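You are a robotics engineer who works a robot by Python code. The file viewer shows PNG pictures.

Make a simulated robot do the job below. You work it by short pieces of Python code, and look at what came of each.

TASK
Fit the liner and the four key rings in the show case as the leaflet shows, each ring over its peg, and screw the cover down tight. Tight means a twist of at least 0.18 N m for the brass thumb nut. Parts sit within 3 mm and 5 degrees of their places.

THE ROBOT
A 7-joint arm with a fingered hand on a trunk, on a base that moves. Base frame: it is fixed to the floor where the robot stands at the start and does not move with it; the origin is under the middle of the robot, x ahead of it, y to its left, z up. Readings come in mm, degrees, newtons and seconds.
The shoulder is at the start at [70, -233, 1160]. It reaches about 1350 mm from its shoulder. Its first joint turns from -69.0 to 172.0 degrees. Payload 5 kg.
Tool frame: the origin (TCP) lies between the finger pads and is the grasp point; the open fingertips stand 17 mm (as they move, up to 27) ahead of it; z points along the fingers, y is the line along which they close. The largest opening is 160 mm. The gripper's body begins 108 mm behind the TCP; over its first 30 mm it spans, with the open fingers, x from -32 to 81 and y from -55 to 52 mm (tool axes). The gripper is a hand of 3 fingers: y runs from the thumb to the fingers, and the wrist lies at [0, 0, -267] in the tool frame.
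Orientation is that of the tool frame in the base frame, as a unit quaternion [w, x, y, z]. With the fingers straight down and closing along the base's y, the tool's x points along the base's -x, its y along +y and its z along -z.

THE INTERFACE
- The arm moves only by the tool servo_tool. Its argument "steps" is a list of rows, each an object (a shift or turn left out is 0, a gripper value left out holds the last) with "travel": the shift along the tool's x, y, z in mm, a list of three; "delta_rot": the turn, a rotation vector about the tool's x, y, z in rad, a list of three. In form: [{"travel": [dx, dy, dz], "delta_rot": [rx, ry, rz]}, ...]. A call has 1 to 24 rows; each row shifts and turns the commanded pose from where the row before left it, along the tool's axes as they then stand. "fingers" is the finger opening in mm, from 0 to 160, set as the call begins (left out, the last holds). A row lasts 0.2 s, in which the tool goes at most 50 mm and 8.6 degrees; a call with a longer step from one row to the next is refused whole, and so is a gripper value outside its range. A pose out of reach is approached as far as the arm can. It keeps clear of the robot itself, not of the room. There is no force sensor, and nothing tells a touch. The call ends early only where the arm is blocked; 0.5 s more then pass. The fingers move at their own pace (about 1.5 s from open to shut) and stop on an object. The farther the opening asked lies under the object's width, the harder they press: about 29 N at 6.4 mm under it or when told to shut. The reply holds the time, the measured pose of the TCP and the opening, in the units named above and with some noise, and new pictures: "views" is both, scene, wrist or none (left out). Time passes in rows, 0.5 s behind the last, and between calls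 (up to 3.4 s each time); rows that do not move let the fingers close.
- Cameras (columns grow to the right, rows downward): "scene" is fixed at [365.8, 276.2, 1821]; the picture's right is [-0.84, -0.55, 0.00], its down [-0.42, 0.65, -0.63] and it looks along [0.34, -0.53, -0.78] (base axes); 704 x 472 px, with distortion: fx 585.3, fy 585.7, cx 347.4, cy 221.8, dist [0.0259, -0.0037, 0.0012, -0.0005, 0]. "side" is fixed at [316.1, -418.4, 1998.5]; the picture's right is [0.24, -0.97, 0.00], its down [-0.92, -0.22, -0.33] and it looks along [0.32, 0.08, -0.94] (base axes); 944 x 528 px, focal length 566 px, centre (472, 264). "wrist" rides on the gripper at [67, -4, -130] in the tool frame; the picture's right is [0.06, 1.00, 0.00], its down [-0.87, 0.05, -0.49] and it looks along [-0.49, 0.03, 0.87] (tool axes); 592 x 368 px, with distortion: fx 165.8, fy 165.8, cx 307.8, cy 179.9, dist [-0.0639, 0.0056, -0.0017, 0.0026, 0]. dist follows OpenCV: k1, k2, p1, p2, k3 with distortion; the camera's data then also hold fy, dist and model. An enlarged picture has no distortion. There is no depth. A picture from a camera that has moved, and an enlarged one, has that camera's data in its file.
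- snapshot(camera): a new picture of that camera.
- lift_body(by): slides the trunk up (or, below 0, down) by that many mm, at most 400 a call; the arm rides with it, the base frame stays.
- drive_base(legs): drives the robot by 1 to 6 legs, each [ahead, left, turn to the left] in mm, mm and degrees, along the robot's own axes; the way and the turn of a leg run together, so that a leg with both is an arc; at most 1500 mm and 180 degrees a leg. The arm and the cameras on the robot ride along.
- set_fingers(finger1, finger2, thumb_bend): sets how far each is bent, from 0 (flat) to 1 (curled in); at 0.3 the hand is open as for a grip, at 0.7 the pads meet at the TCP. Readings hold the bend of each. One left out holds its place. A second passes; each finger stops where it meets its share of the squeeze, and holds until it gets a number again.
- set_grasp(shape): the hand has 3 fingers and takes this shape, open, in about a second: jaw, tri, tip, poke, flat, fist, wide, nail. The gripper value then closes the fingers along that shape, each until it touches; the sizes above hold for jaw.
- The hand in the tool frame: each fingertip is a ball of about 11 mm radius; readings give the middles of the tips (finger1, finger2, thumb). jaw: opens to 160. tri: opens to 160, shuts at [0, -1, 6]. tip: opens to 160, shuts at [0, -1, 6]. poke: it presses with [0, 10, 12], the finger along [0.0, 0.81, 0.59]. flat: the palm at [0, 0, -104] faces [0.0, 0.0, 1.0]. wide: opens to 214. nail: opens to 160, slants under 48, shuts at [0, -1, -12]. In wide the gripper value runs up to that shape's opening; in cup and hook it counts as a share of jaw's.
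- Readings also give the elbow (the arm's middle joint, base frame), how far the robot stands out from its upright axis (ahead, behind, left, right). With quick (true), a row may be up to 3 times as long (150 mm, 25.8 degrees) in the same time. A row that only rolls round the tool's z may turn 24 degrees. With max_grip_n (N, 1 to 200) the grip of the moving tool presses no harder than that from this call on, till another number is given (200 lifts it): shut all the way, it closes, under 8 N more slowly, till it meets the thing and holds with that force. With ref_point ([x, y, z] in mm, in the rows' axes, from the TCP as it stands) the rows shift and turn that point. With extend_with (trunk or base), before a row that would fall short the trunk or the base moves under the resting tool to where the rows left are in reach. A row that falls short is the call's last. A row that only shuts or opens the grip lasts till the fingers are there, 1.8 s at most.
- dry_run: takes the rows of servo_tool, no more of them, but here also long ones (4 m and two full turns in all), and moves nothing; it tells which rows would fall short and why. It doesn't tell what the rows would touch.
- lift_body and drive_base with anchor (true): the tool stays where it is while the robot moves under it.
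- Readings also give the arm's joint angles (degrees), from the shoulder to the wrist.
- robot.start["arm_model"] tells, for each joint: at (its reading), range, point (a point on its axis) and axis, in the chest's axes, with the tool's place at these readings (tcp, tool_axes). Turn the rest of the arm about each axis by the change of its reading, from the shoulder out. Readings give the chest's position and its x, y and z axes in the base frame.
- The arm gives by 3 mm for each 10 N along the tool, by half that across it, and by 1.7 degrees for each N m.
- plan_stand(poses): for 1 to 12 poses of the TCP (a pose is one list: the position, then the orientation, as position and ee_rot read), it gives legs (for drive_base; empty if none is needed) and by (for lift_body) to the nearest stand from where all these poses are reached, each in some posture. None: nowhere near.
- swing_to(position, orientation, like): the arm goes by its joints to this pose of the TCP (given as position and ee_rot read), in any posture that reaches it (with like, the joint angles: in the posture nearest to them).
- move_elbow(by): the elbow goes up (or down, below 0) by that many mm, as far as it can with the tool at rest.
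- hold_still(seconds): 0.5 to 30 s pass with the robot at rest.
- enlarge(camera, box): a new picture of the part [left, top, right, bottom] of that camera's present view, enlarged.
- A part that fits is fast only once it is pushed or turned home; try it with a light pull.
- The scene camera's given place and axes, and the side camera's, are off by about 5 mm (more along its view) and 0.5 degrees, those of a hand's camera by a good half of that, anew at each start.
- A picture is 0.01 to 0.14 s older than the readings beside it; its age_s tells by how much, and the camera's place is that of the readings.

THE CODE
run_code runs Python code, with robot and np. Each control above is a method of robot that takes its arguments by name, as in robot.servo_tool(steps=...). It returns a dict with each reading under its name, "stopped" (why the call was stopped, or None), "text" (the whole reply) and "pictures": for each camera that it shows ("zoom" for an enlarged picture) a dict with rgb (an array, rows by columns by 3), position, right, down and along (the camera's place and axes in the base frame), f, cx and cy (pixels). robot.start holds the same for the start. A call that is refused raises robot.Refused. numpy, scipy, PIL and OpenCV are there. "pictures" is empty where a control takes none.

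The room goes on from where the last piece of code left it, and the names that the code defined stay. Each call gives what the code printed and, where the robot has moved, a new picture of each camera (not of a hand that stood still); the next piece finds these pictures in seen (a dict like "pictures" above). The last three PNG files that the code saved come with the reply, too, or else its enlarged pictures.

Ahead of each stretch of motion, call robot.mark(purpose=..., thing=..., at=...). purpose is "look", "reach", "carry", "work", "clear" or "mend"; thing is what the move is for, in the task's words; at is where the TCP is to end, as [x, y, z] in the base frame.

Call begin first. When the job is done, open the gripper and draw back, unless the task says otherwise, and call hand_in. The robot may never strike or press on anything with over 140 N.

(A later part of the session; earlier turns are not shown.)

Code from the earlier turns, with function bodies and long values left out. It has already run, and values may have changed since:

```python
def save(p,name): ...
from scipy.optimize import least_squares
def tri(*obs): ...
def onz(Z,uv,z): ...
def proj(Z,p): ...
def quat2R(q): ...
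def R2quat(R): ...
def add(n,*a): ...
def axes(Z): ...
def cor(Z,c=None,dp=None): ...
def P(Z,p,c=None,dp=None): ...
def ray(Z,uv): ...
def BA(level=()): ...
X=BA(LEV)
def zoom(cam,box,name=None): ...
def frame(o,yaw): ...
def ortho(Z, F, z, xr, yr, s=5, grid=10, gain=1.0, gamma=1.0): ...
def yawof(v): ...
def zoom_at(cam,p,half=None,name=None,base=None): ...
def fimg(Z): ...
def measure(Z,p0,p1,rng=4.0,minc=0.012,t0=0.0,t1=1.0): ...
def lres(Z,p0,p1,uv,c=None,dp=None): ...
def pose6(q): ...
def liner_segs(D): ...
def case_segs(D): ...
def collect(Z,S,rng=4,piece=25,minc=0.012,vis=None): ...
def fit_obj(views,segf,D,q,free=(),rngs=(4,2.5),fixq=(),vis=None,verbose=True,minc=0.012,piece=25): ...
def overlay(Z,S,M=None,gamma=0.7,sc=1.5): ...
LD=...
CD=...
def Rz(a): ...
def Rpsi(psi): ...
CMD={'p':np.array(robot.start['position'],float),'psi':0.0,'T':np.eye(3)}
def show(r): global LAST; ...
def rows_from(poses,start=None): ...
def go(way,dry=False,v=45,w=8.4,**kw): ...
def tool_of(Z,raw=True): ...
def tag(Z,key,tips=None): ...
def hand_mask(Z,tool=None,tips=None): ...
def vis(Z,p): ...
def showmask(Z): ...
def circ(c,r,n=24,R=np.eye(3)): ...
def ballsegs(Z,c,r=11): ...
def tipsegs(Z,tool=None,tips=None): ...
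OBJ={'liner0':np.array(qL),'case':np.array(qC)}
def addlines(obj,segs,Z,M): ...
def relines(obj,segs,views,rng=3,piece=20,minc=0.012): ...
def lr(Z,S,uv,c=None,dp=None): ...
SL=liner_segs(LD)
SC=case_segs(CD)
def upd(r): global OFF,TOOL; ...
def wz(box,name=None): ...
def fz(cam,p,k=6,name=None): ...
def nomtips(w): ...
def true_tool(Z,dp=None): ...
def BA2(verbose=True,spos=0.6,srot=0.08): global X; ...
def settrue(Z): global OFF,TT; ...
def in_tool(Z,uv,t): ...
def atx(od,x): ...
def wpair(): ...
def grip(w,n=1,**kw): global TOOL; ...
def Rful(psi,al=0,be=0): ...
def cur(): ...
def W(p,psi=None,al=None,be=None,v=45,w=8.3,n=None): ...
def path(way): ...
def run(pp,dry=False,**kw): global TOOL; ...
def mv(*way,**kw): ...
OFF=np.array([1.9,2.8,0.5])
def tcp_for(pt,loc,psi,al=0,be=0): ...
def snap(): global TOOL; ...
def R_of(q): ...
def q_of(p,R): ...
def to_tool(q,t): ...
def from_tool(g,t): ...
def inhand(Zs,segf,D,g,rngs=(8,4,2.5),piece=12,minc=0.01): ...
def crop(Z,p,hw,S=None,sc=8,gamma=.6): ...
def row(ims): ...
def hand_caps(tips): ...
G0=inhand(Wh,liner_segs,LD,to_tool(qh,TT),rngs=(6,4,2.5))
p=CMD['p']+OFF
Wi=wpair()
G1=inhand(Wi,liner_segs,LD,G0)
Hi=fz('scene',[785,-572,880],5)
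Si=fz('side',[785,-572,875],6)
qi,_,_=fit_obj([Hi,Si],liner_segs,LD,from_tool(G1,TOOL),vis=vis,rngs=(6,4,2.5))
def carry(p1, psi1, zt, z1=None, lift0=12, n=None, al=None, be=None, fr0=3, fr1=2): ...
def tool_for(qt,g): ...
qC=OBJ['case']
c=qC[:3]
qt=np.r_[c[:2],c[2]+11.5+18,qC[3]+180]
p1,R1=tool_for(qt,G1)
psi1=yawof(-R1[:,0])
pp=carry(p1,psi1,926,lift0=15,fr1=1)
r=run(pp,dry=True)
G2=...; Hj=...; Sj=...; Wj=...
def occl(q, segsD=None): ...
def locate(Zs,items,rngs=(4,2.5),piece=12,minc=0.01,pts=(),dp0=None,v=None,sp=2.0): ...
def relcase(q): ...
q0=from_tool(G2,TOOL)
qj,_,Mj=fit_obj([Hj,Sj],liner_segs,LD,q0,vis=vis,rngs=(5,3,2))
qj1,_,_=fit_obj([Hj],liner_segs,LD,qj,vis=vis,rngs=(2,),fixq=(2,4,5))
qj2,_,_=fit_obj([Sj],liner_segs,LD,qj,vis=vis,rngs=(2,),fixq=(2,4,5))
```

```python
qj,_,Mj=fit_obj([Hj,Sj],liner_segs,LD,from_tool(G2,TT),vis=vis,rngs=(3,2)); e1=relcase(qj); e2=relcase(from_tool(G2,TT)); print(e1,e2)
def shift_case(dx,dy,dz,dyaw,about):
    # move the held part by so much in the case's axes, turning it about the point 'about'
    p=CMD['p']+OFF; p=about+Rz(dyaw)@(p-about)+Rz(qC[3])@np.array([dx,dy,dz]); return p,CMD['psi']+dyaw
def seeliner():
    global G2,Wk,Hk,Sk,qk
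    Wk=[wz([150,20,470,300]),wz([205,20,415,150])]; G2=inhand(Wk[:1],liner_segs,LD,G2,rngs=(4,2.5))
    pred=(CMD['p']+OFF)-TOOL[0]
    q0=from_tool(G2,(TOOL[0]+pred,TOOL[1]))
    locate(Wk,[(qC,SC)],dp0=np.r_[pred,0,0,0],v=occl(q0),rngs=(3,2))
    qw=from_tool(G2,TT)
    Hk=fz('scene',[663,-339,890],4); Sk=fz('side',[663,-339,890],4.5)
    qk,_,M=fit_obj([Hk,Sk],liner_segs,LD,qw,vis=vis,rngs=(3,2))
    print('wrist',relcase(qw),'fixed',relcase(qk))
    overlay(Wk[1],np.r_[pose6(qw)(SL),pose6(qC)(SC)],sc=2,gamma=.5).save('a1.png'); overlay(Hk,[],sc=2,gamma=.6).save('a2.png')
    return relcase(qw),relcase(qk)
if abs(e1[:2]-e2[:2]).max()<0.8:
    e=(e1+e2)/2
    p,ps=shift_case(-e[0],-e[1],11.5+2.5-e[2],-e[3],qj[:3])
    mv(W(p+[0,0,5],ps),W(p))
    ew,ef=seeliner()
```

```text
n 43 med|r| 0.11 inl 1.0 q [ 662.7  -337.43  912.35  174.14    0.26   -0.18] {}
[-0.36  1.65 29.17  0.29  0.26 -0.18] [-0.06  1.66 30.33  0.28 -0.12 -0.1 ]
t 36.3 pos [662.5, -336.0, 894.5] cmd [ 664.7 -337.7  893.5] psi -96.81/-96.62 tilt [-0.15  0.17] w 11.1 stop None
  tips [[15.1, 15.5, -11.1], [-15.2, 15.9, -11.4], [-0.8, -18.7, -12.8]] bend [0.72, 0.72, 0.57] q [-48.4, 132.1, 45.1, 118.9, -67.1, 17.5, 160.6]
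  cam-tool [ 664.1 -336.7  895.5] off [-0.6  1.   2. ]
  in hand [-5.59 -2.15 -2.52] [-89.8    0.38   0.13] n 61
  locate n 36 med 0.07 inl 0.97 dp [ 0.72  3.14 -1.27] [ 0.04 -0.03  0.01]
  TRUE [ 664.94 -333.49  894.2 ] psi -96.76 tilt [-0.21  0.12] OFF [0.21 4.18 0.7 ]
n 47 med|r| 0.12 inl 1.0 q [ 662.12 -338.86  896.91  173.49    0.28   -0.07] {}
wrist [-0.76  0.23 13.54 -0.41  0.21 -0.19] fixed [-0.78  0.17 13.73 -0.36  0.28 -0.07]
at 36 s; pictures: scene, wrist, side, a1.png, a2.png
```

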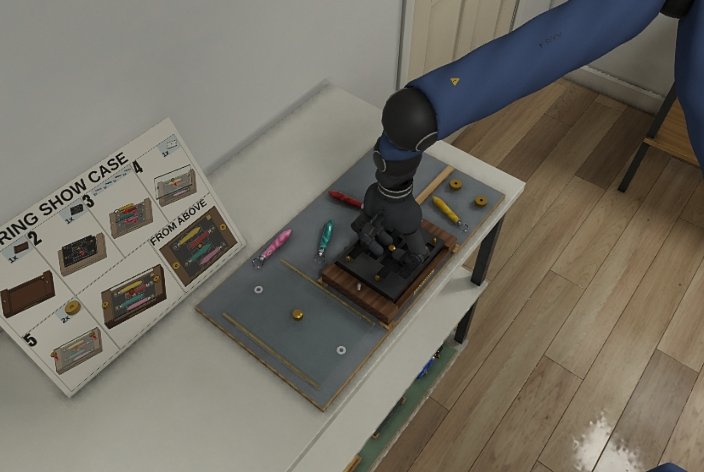

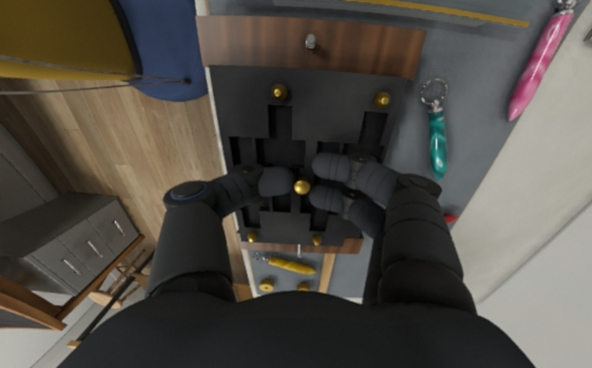

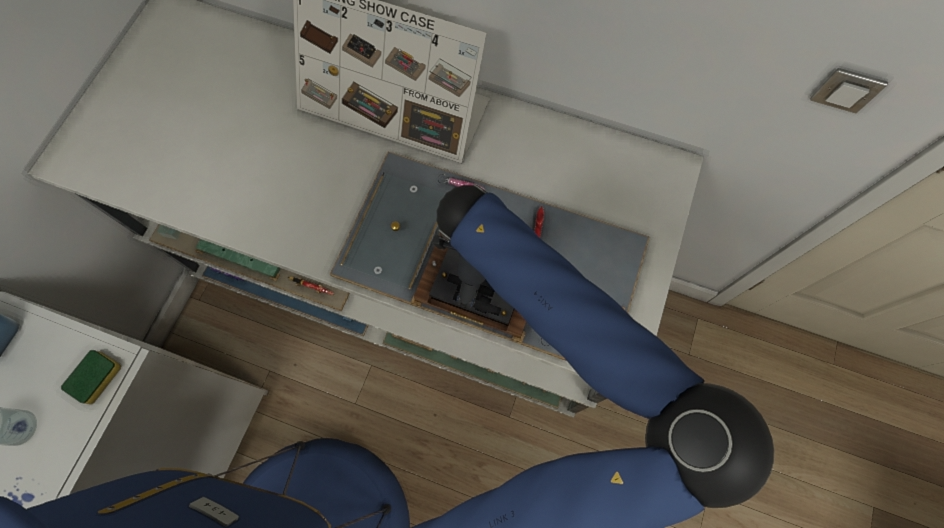

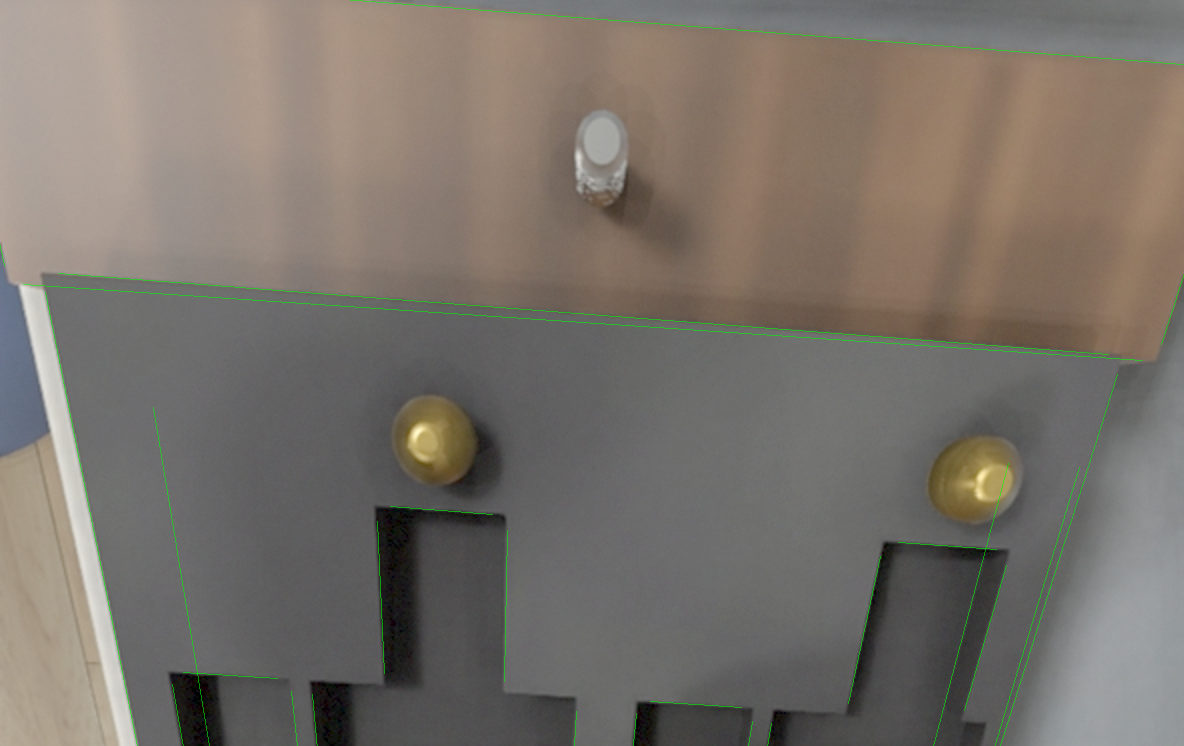

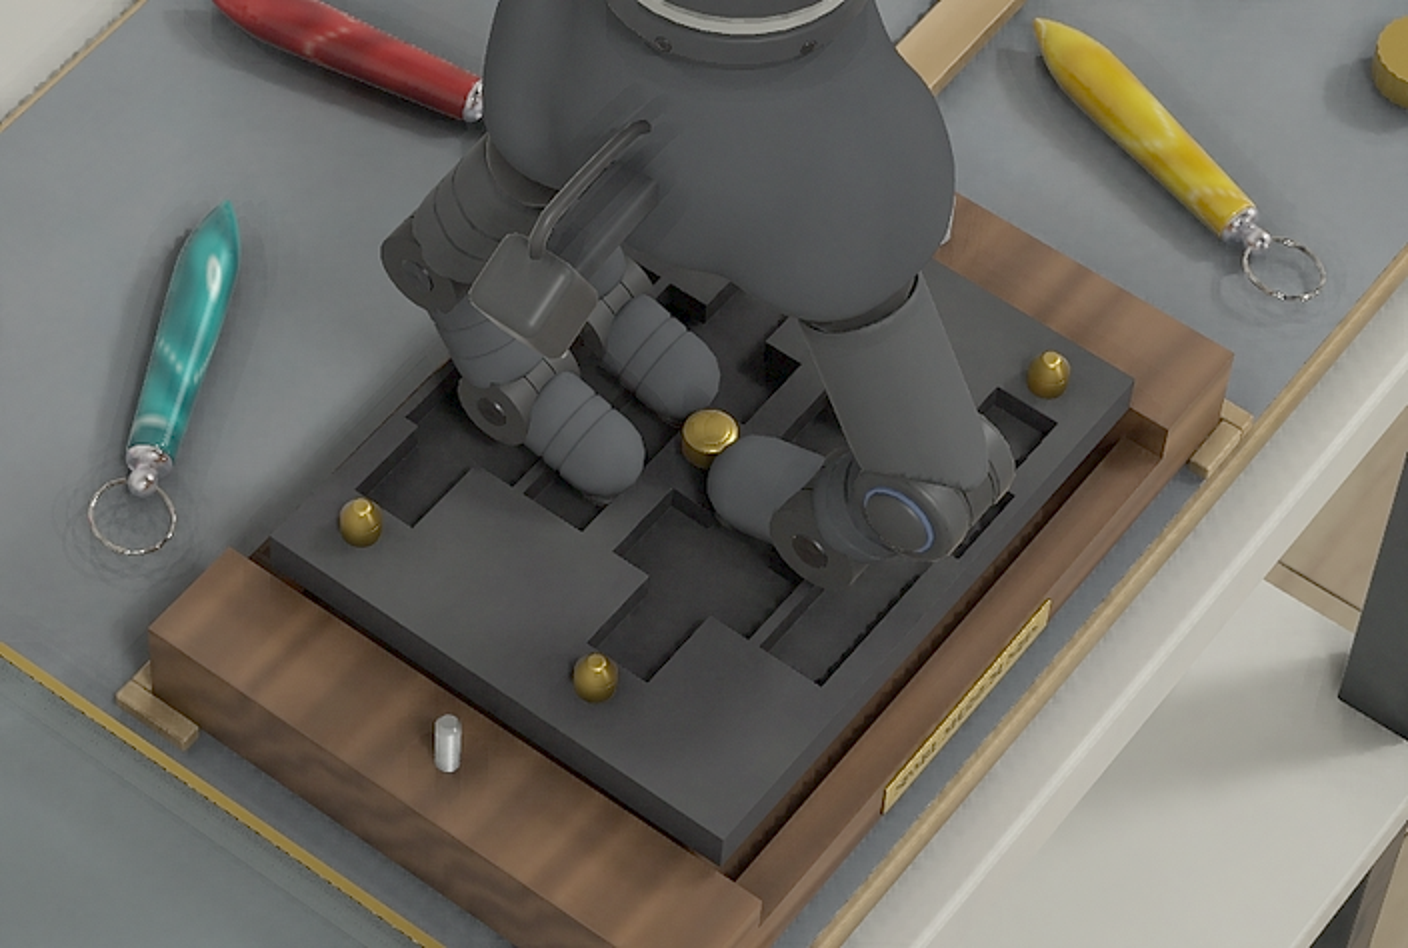

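```python
snap(); ew,ef=seeliner()
e=(ew+ef)/2
p,ps=shift_case(-e[0],-e[1],0,-e[3]*0.8,qk[:3])
mv(W(p,ps))
ew,ef=seeliner()
```

```text
in hand [-5.61 -2.15 -2.52] [-89.79   0.39   0.13] n 61
  locate n 36 med 0.07 inl 0.97 dp [ 0.71  3.14 -1.28] [ 0.04 -0.03  0.01]
  TRUE [ 664.93 -333.48  894.19] psi -96.76 tilt [-0.21  0.12] OFF [0.2  4.18 0.69]
n 47 med|r| 0.12 inl 1.0 q [ 662.12 -338.86  896.91  173.49    0.28   -0.06] {}
wrist [-0.77  0.22 13.53 -0.41  0.21 -0.2 ] fixed [-0.78  0.16 13.73 -0.36  0.28 -0.06]
t 36.8 pos [663.2, -337.8, 894.4] cmd [ 665.5 -337.9  893.5] psi -96.16/-96.32 tilt [ 0.08 -0.09] w 11.1 stop None
  tips [[15.1, 15.5, -11.1], [-15.2, 15.9, -11.4], [-0.8, -18.7, -12.8]] bend [0.72, 0.72, 0.57] q [-48.4, 132.2, 45.0, 119.0, -67.1, 17.3, 160.2]
  cam-tool [ 663.8 -337.1  896.2] off [-1.7  0.8  2.7]
  in hand [-5.61 -2.16 -2.52] [-89.81   0.35   0.12] n 61
  locate n 34 med 0.11 inl 0.97 dp [ 2.18  2.94 -1.61] [ 0.15  0.05 -0.26]
  TRUE [ 665.53 -333.86  894.38] psi -96.50 tilt [ 0.07 -0.08] OFF [0.08 4.06 0.88]
n 44 med|r| 0.09 inl 1.0 q [ 662.85 -339.27  897.11  173.79    0.14   -0.12] {}
wrist [-0.13 -0.09 13.73 -0.16  0.   -0.43] fixed [-0.01 -0.16 13.94 -0.06  0.14 -0.12]
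at 37 s; pictures: scene, wrist, side, a1.png, a2.png
```

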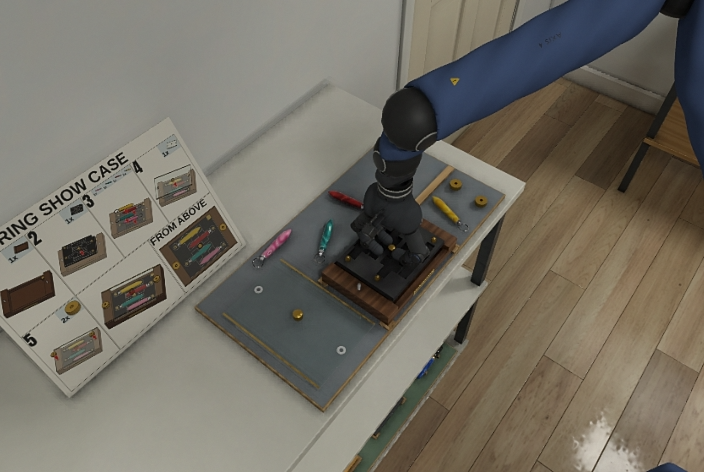

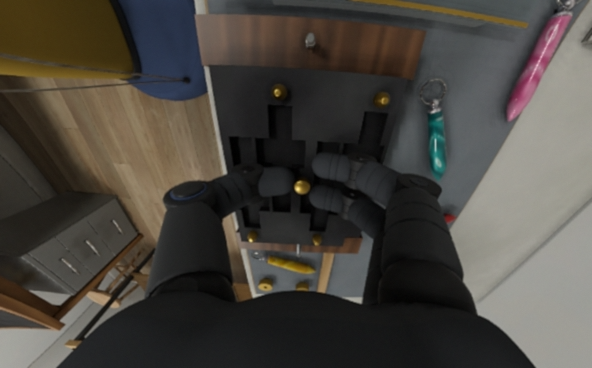

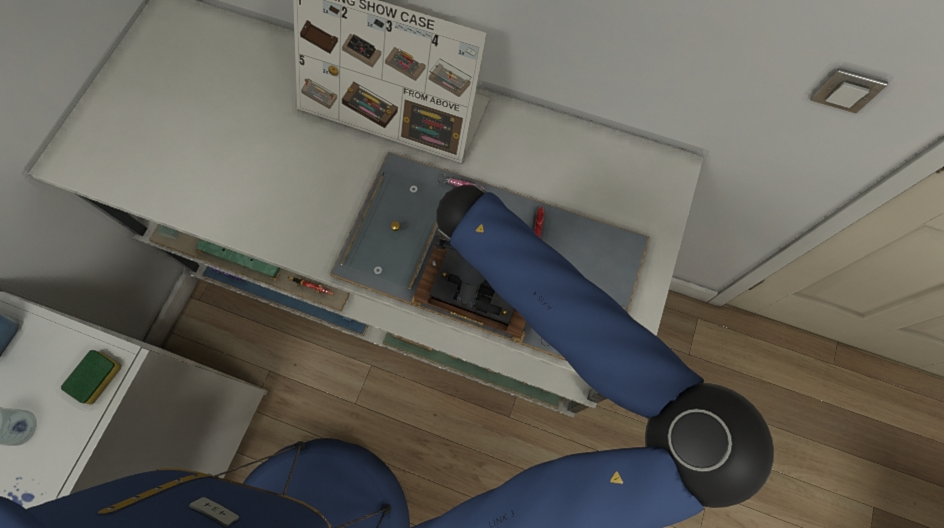

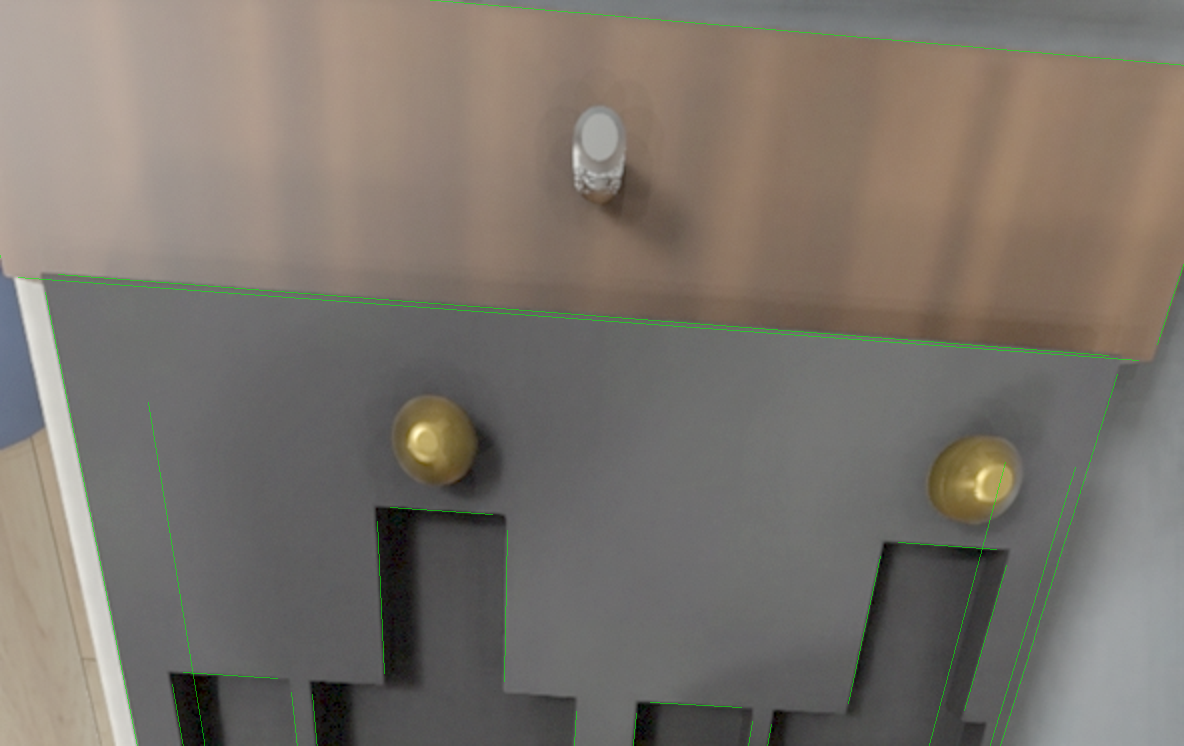

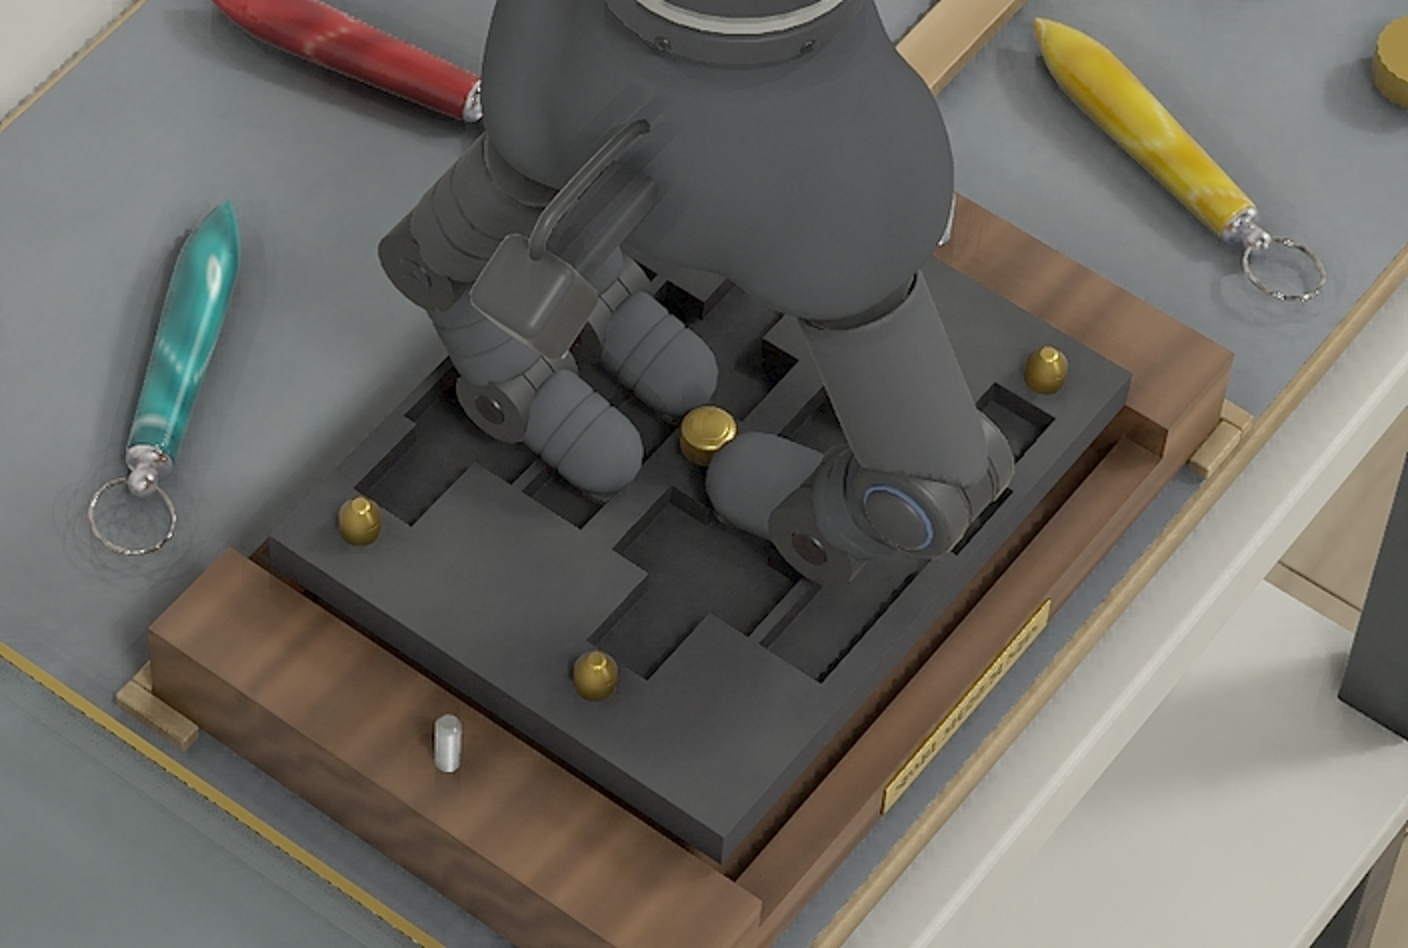

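```python
e=(ew+ef)/2
p,ps=shift_case(-e[0],-e[1],1.8-e[2],-e[3]*0.5,qk[:3])
mv(W(p,ps,n=4))
ew,ef=seeliner()
```

```text
t 37.9 pos [663.7, -337.6, 882.8] cmd [ 665.5 -337.8  881.5] psi -96.16/-96.26 tilt [ 0.07 -0.25] w 11.1 stop None
  tips [[15.1, 15.5, -11.1], [-15.2, 15.9, -11.4], [-0.8, -18.7, -12.8]] bend [0.72, 0.72, 0.57] q [-49.3, 132.3, 44.6, 118.9, -66.4, 16.3, 160.3]
  cam-tool [ 666.4 -337.6  883.4] off [0.9 0.2 2. ]
  in hand [-5.4  -2.15 -2.63] [-89.91   0.15   0.11] n 62
  locate n 30 med 0.11 inl 0.97 dp [ 0.16  3.53 -0.27] [ 0.09 -0.03  0.01]
  TRUE [ 666.65 -333.85  883.06] psi -96.22 tilt [ 0.03 -0.2 ] OFF [1.13 3.94 1.6 ]
n 50 med|r| 0.12 inl 0.96 q [ 663.64 -339.04  885.65  174.05    0.     -0.18] {}
wrist [ 1.03  0.23  2.53  0.02 -0.1  -0.19] fixed [ 0.74  0.15  2.48  0.19  0.   -0.18]
at 38 s; pictures: scene, wrist, side, a1.png, a2.png
```

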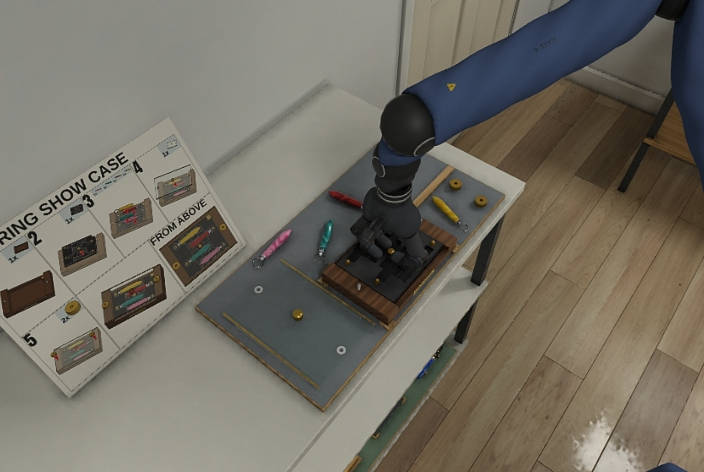

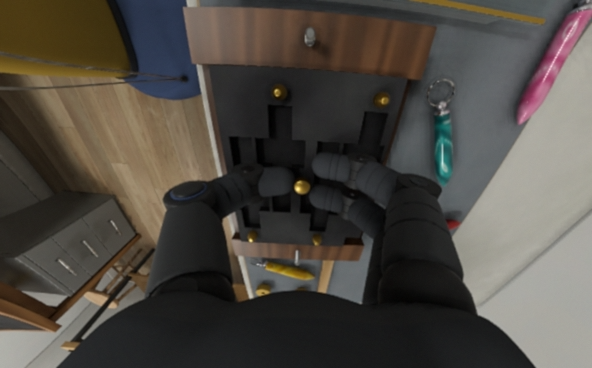

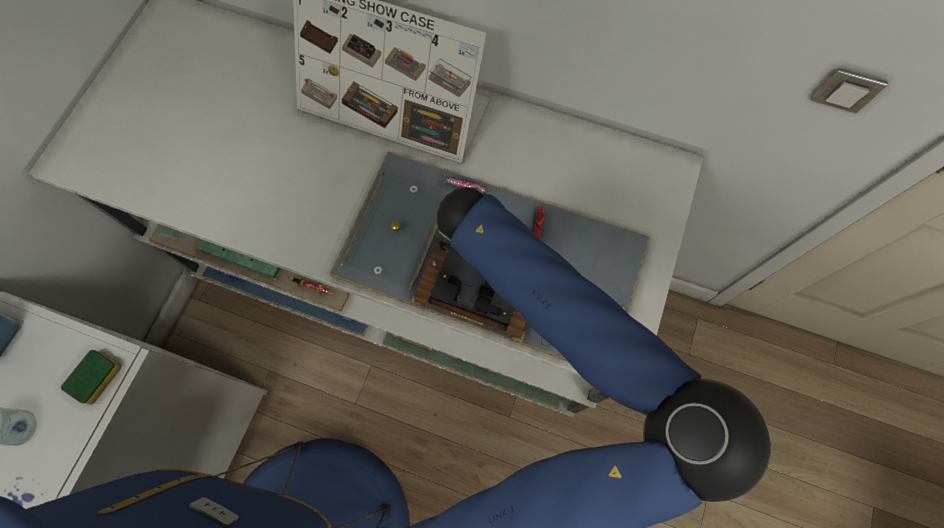

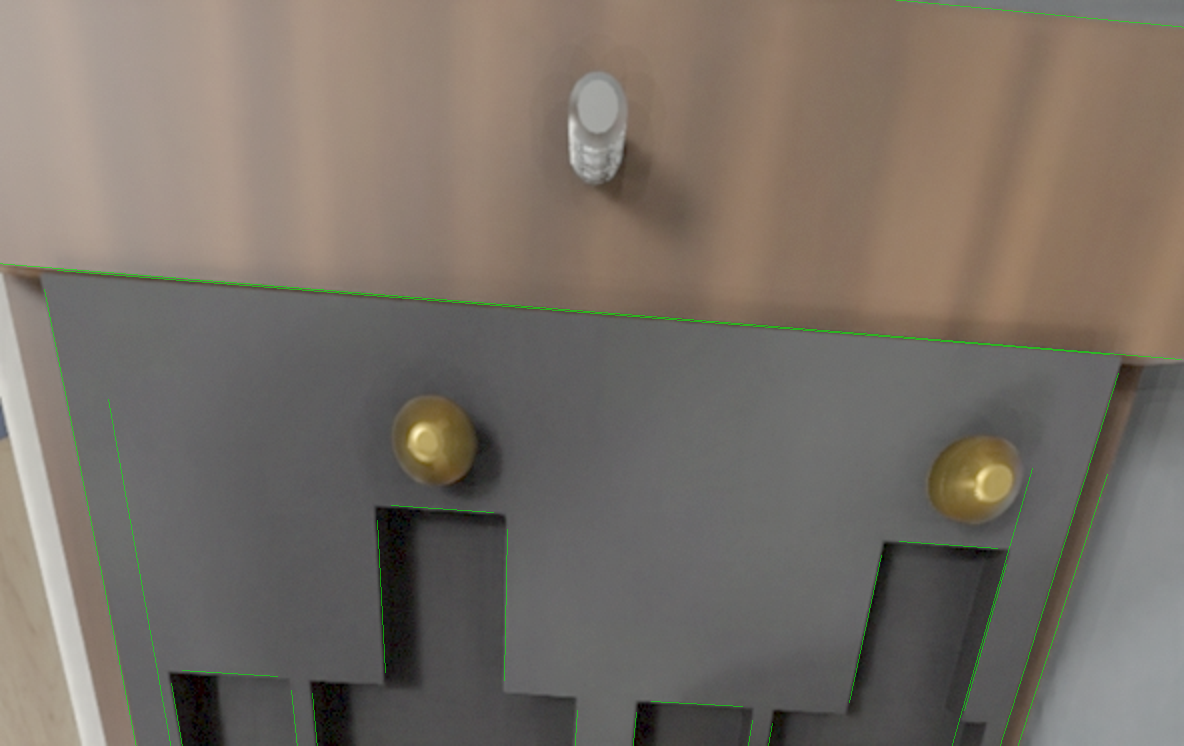

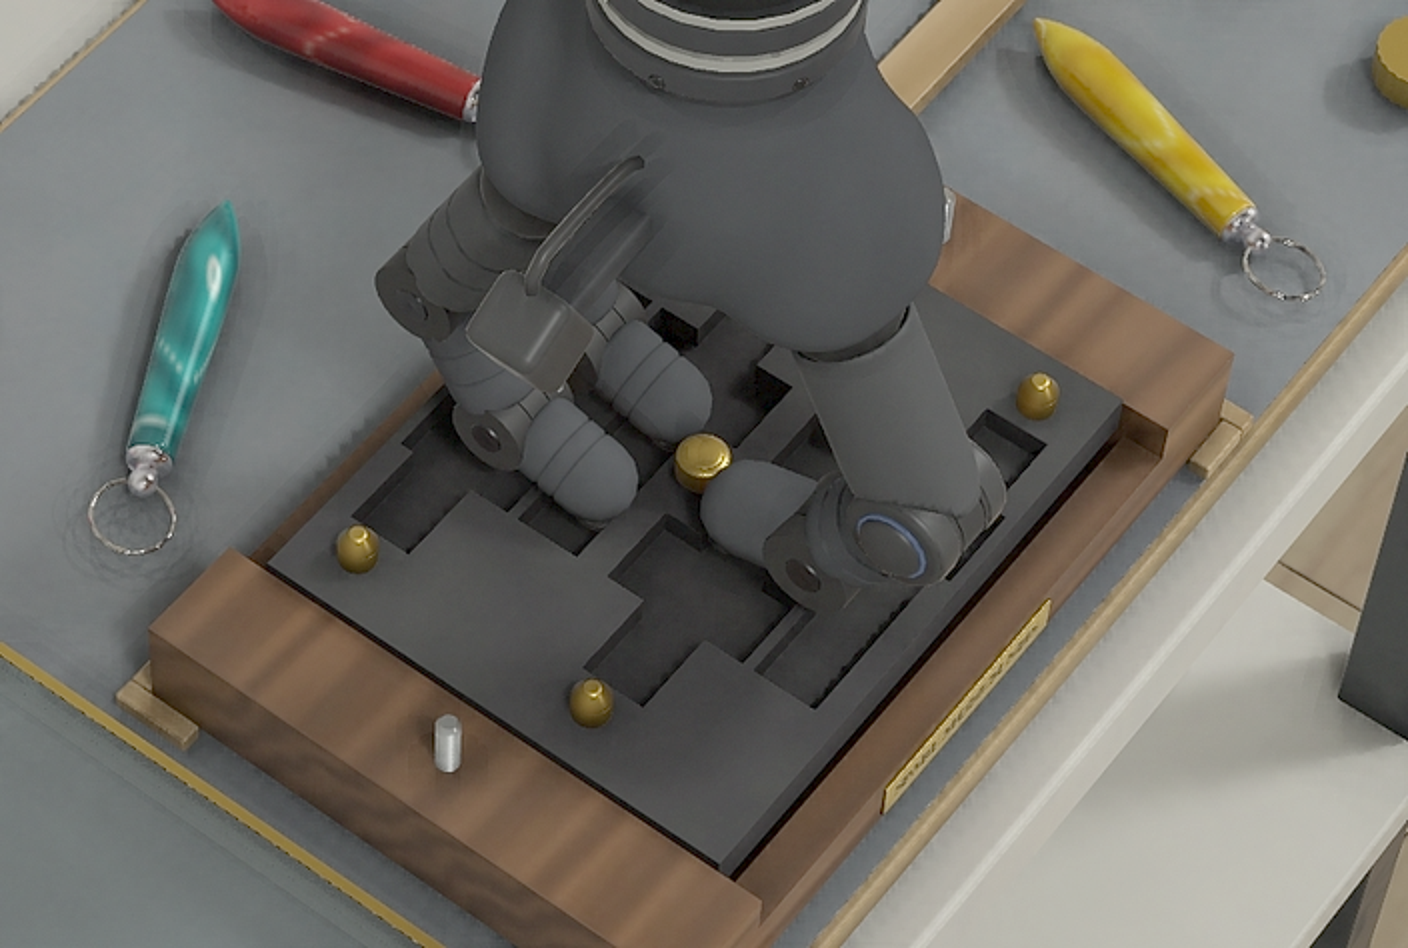

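```python
e=(ew*0.4+ef*0.6)
p,ps=shift_case(-e[0],-e[1]*.5,0.6-e[2],-e[3]*0.5,qk[:3])
mv(W(p,ps,n=1))
ew,ef=seeliner(); e=(ew*0.4+ef*0.6)
if abs(e[0])<0.35 and abs(e[3])<0.2:
    p,ps=shift_case(-e[0]*.5,0,-5,0,qk[:3]); mv(W(p,ps,n=2)); ew,ef=seeliner()
```

```text
t 38.4 pos [663.7, -337.9, 880.4] cmd [ 664.7 -337.8  879.6] psi -96.16/-96.32 tilt [ 0.08 -0.09] w 11.1 stop None
  tips [[15.1, 15.5, -11.1], [-15.2, 15.9, -11.4], [-0.8, -18.7, -12.8]] bend [0.72, 0.72, 0.57] q [-49.4, 132.3, 44.6, 119.1, -66.2, 16.1, 160.4]
  cam-tool [ 664.4 -337.3  880.8] off [-0.3  0.5  1.2]
  in hand [-4.9  -2.15 -2.84] [-89.8    0.32  -0.07] n 63
  locate n 29 med 0.13 inl 1.0 dp [1.21 3.18 0.24] [ 0.04 -0.04  0.02]
  TRUE [ 665.69 -333.99  880.96] psi -96.21 tilt [ 0.07 -0.19] OFF [1.02 3.81 1.4 ]
n 50 med|r| 0.13 inl 0.92 q [ 662.68 -338.57  884.14  173.87   -0.65   -0.1 ] {}
wrist [ 0.09  0.5   0.63  0.14 -0.29 -0.37] fixed [-0.26  0.51  0.96  0.02 -0.65 -0.1 ]
t 39.1 pos [662.3, -337.0, 875.5] cmd [ 664.7 -337.8  874.6] psi -96.16/-96.32 tilt [ 0.08 -0.09] w 11.0 stop None
  tips [[15.1, 15.5, -11.1], [-15.2, 15.9, -11.4], [-0.8, -18.7, -12.8]] bend [0.72, 0.72, 0.57] q [-49.8, 132.3, 44.4, 119.1, -65.9, 15.6, 160.5]
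  cam-tool [ 663.6 -337.6  875.9] off [-1.1  0.2  1.3]
  in hand [-4.82 -2.18 -2.82] [-89.81   0.38  -0.09] n 58
  locate n 61 med 0.12 inl 0.97 dp [2.37 3.83 0.38] [0.   0.02 0.02]
  TRUE [ 665.95 -333.73  876.25] psi -96.25 tilt [ 0.   -0.23] OFF [1.22 4.08 1.69]
n 39 med|r| 0.1 inl 1.0 q [ 663.06 -339.06  878.43  174.03   -0.01   -0.23] {}
wrist [ 0.29  0.87 -4.08  0.09 -0.37 -0.37] fixed [ 0.18  0.06 -4.74  0.18 -0.01 -0.23]
at 39 s; pictures: scene, wrist, side, a1.png, a2.png
```

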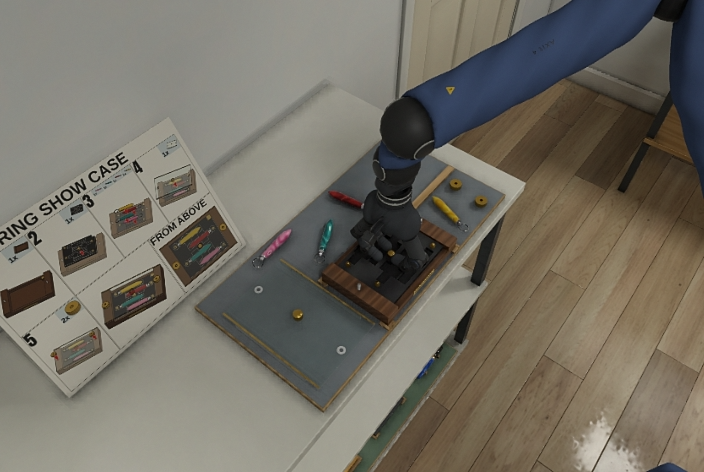

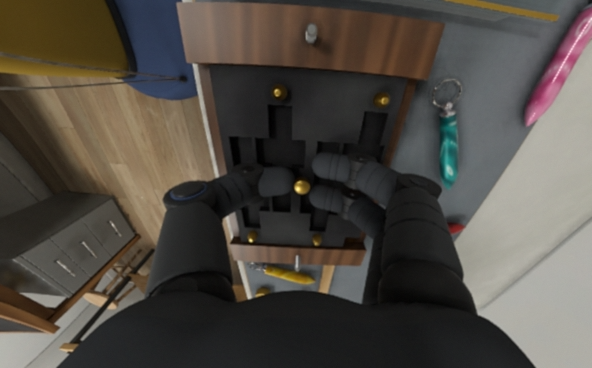

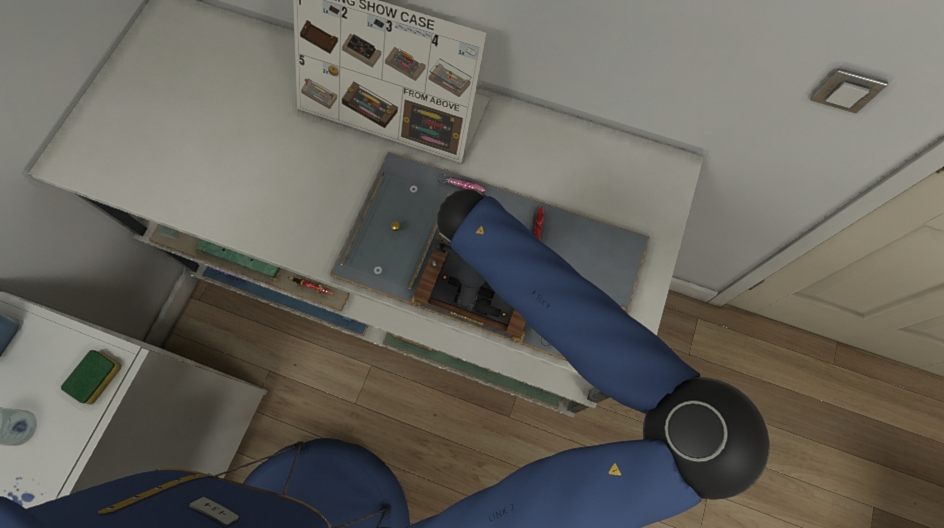

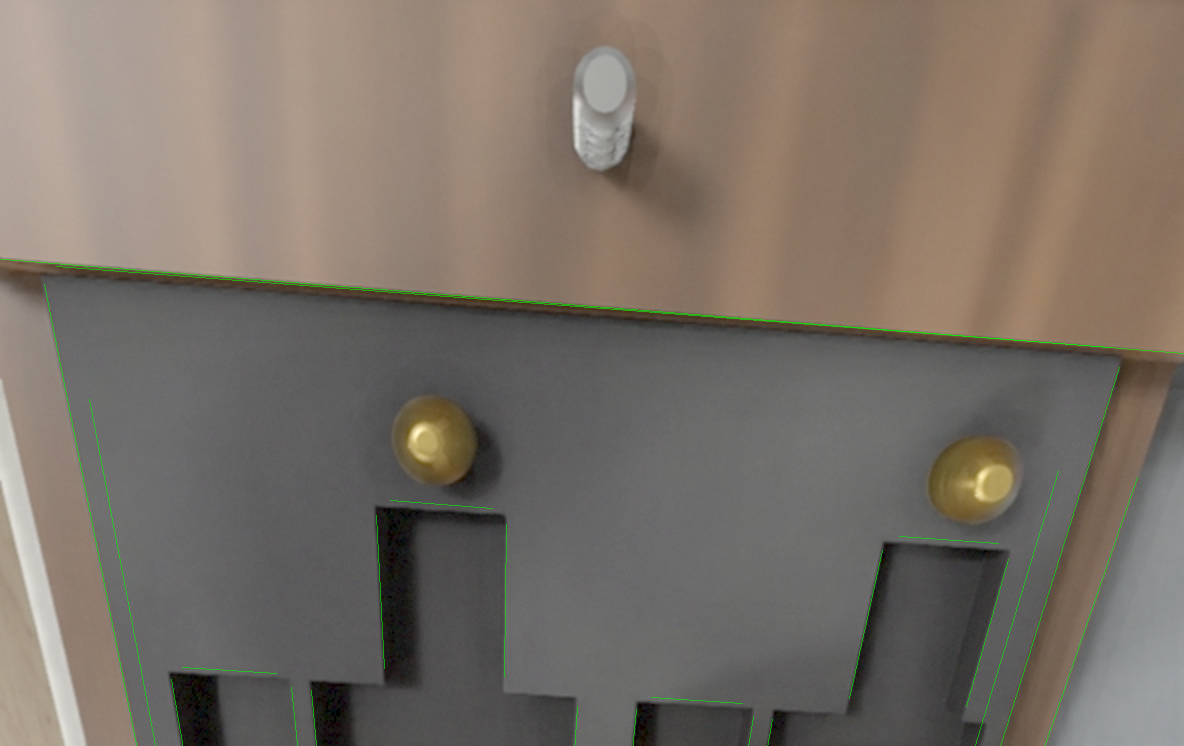

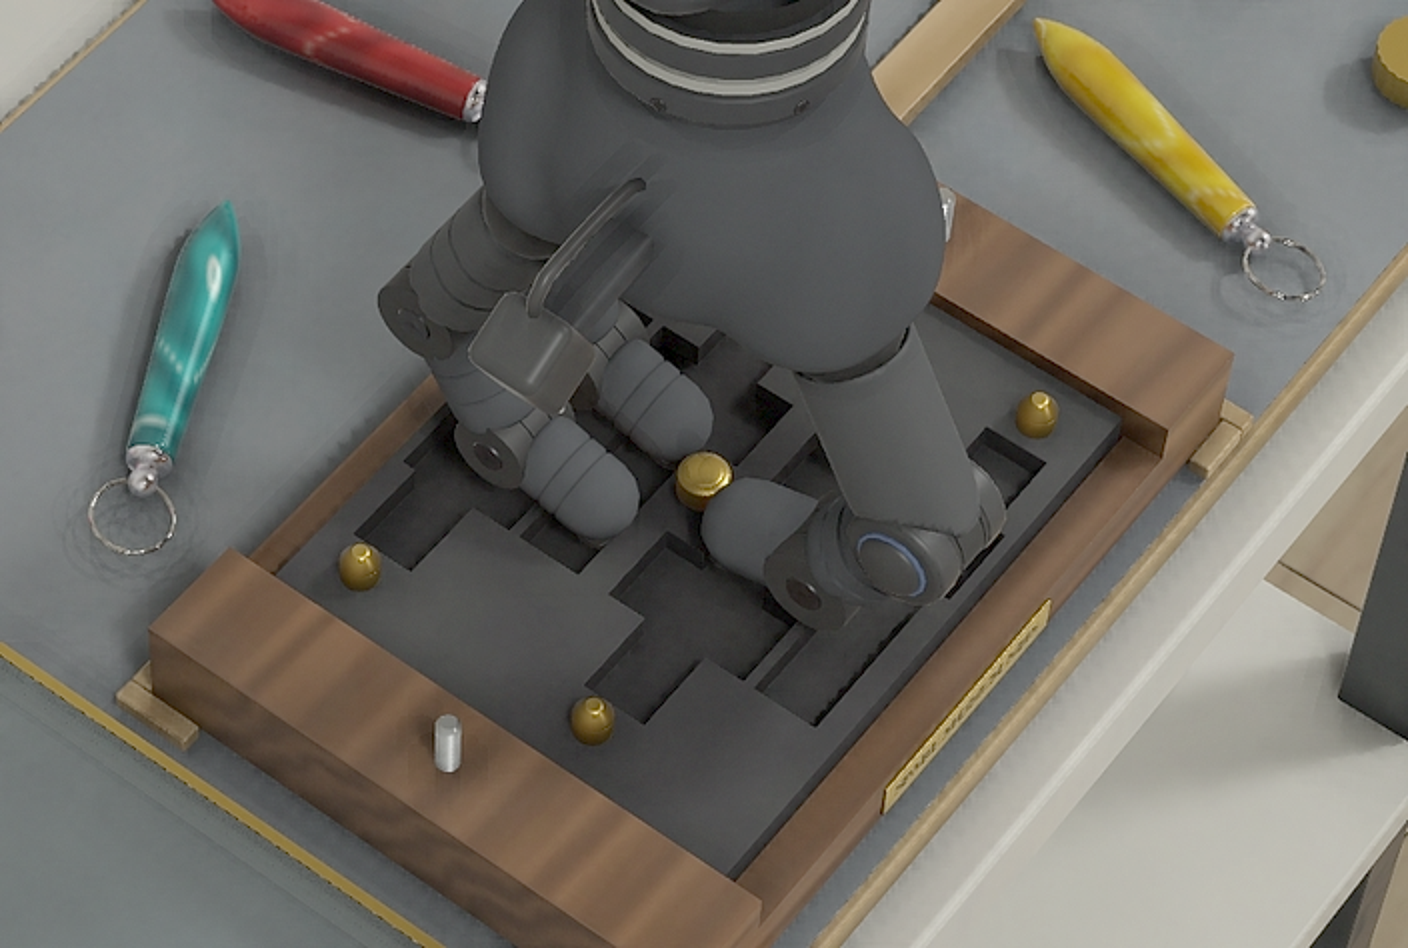

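```python
SLin=SL[6:]
def liner_in(D): return liner_segs(D)[6:]
p,ps=shift_case(-0.1,0,-13.0+4.74,0,qk[:3]); mv(W(p,ps,n=3))
Hk=fz('scene',[663,-339,880],4); Sk=fz('side',[663,-339,880],4.5)
q0=qk.copy(); q0[2]=qC[2]-12.2
qk,_,M=fit_obj([Hk,Sk],liner_in,LD,q0,vis=vis,rngs=(3,2)); print(relcase(qk))
Wk=wpair(); G3=inhand(Wk,liner_in,LD,G1,rngs=(4,2.5))
overlay(Hk,[],sc=2,gamma=.6).save('a2.png')
```

```text
t 40.1 pos [663.0, -336.6, 867.9] cmd [ 664.6 -337.8  866.3] psi -96.32/-96.32 tilt [ 0.08 -0.09] w 11.1 stop None
  tips [[15.1, 15.5, -11.1], [-15.2, 15.9, -11.4], [-0.8, -18.7, -12.8]] bend [0.72, 0.72, 0.57] q [-50.3, 132.4, 44.1, 119.1, -65.4, 15.1, 160.6]
  cam-tool [ 664.5 -337.8  867.7] off [-0.1 -0.   1.4]
n 24 med|r| 0.06 inl 1.0 q [ 662.23 -339.04  870.74  173.84   -0.13   -0.01] {}
[ -0.65  -0.   -12.44  -0.01  -0.13  -0.01]
  in hand [-5.6  -2.2  -2.71] [-89.87   0.09   0.1 ] n 42
at 40 s; pictures: scene, wrist, side, a2.png
```

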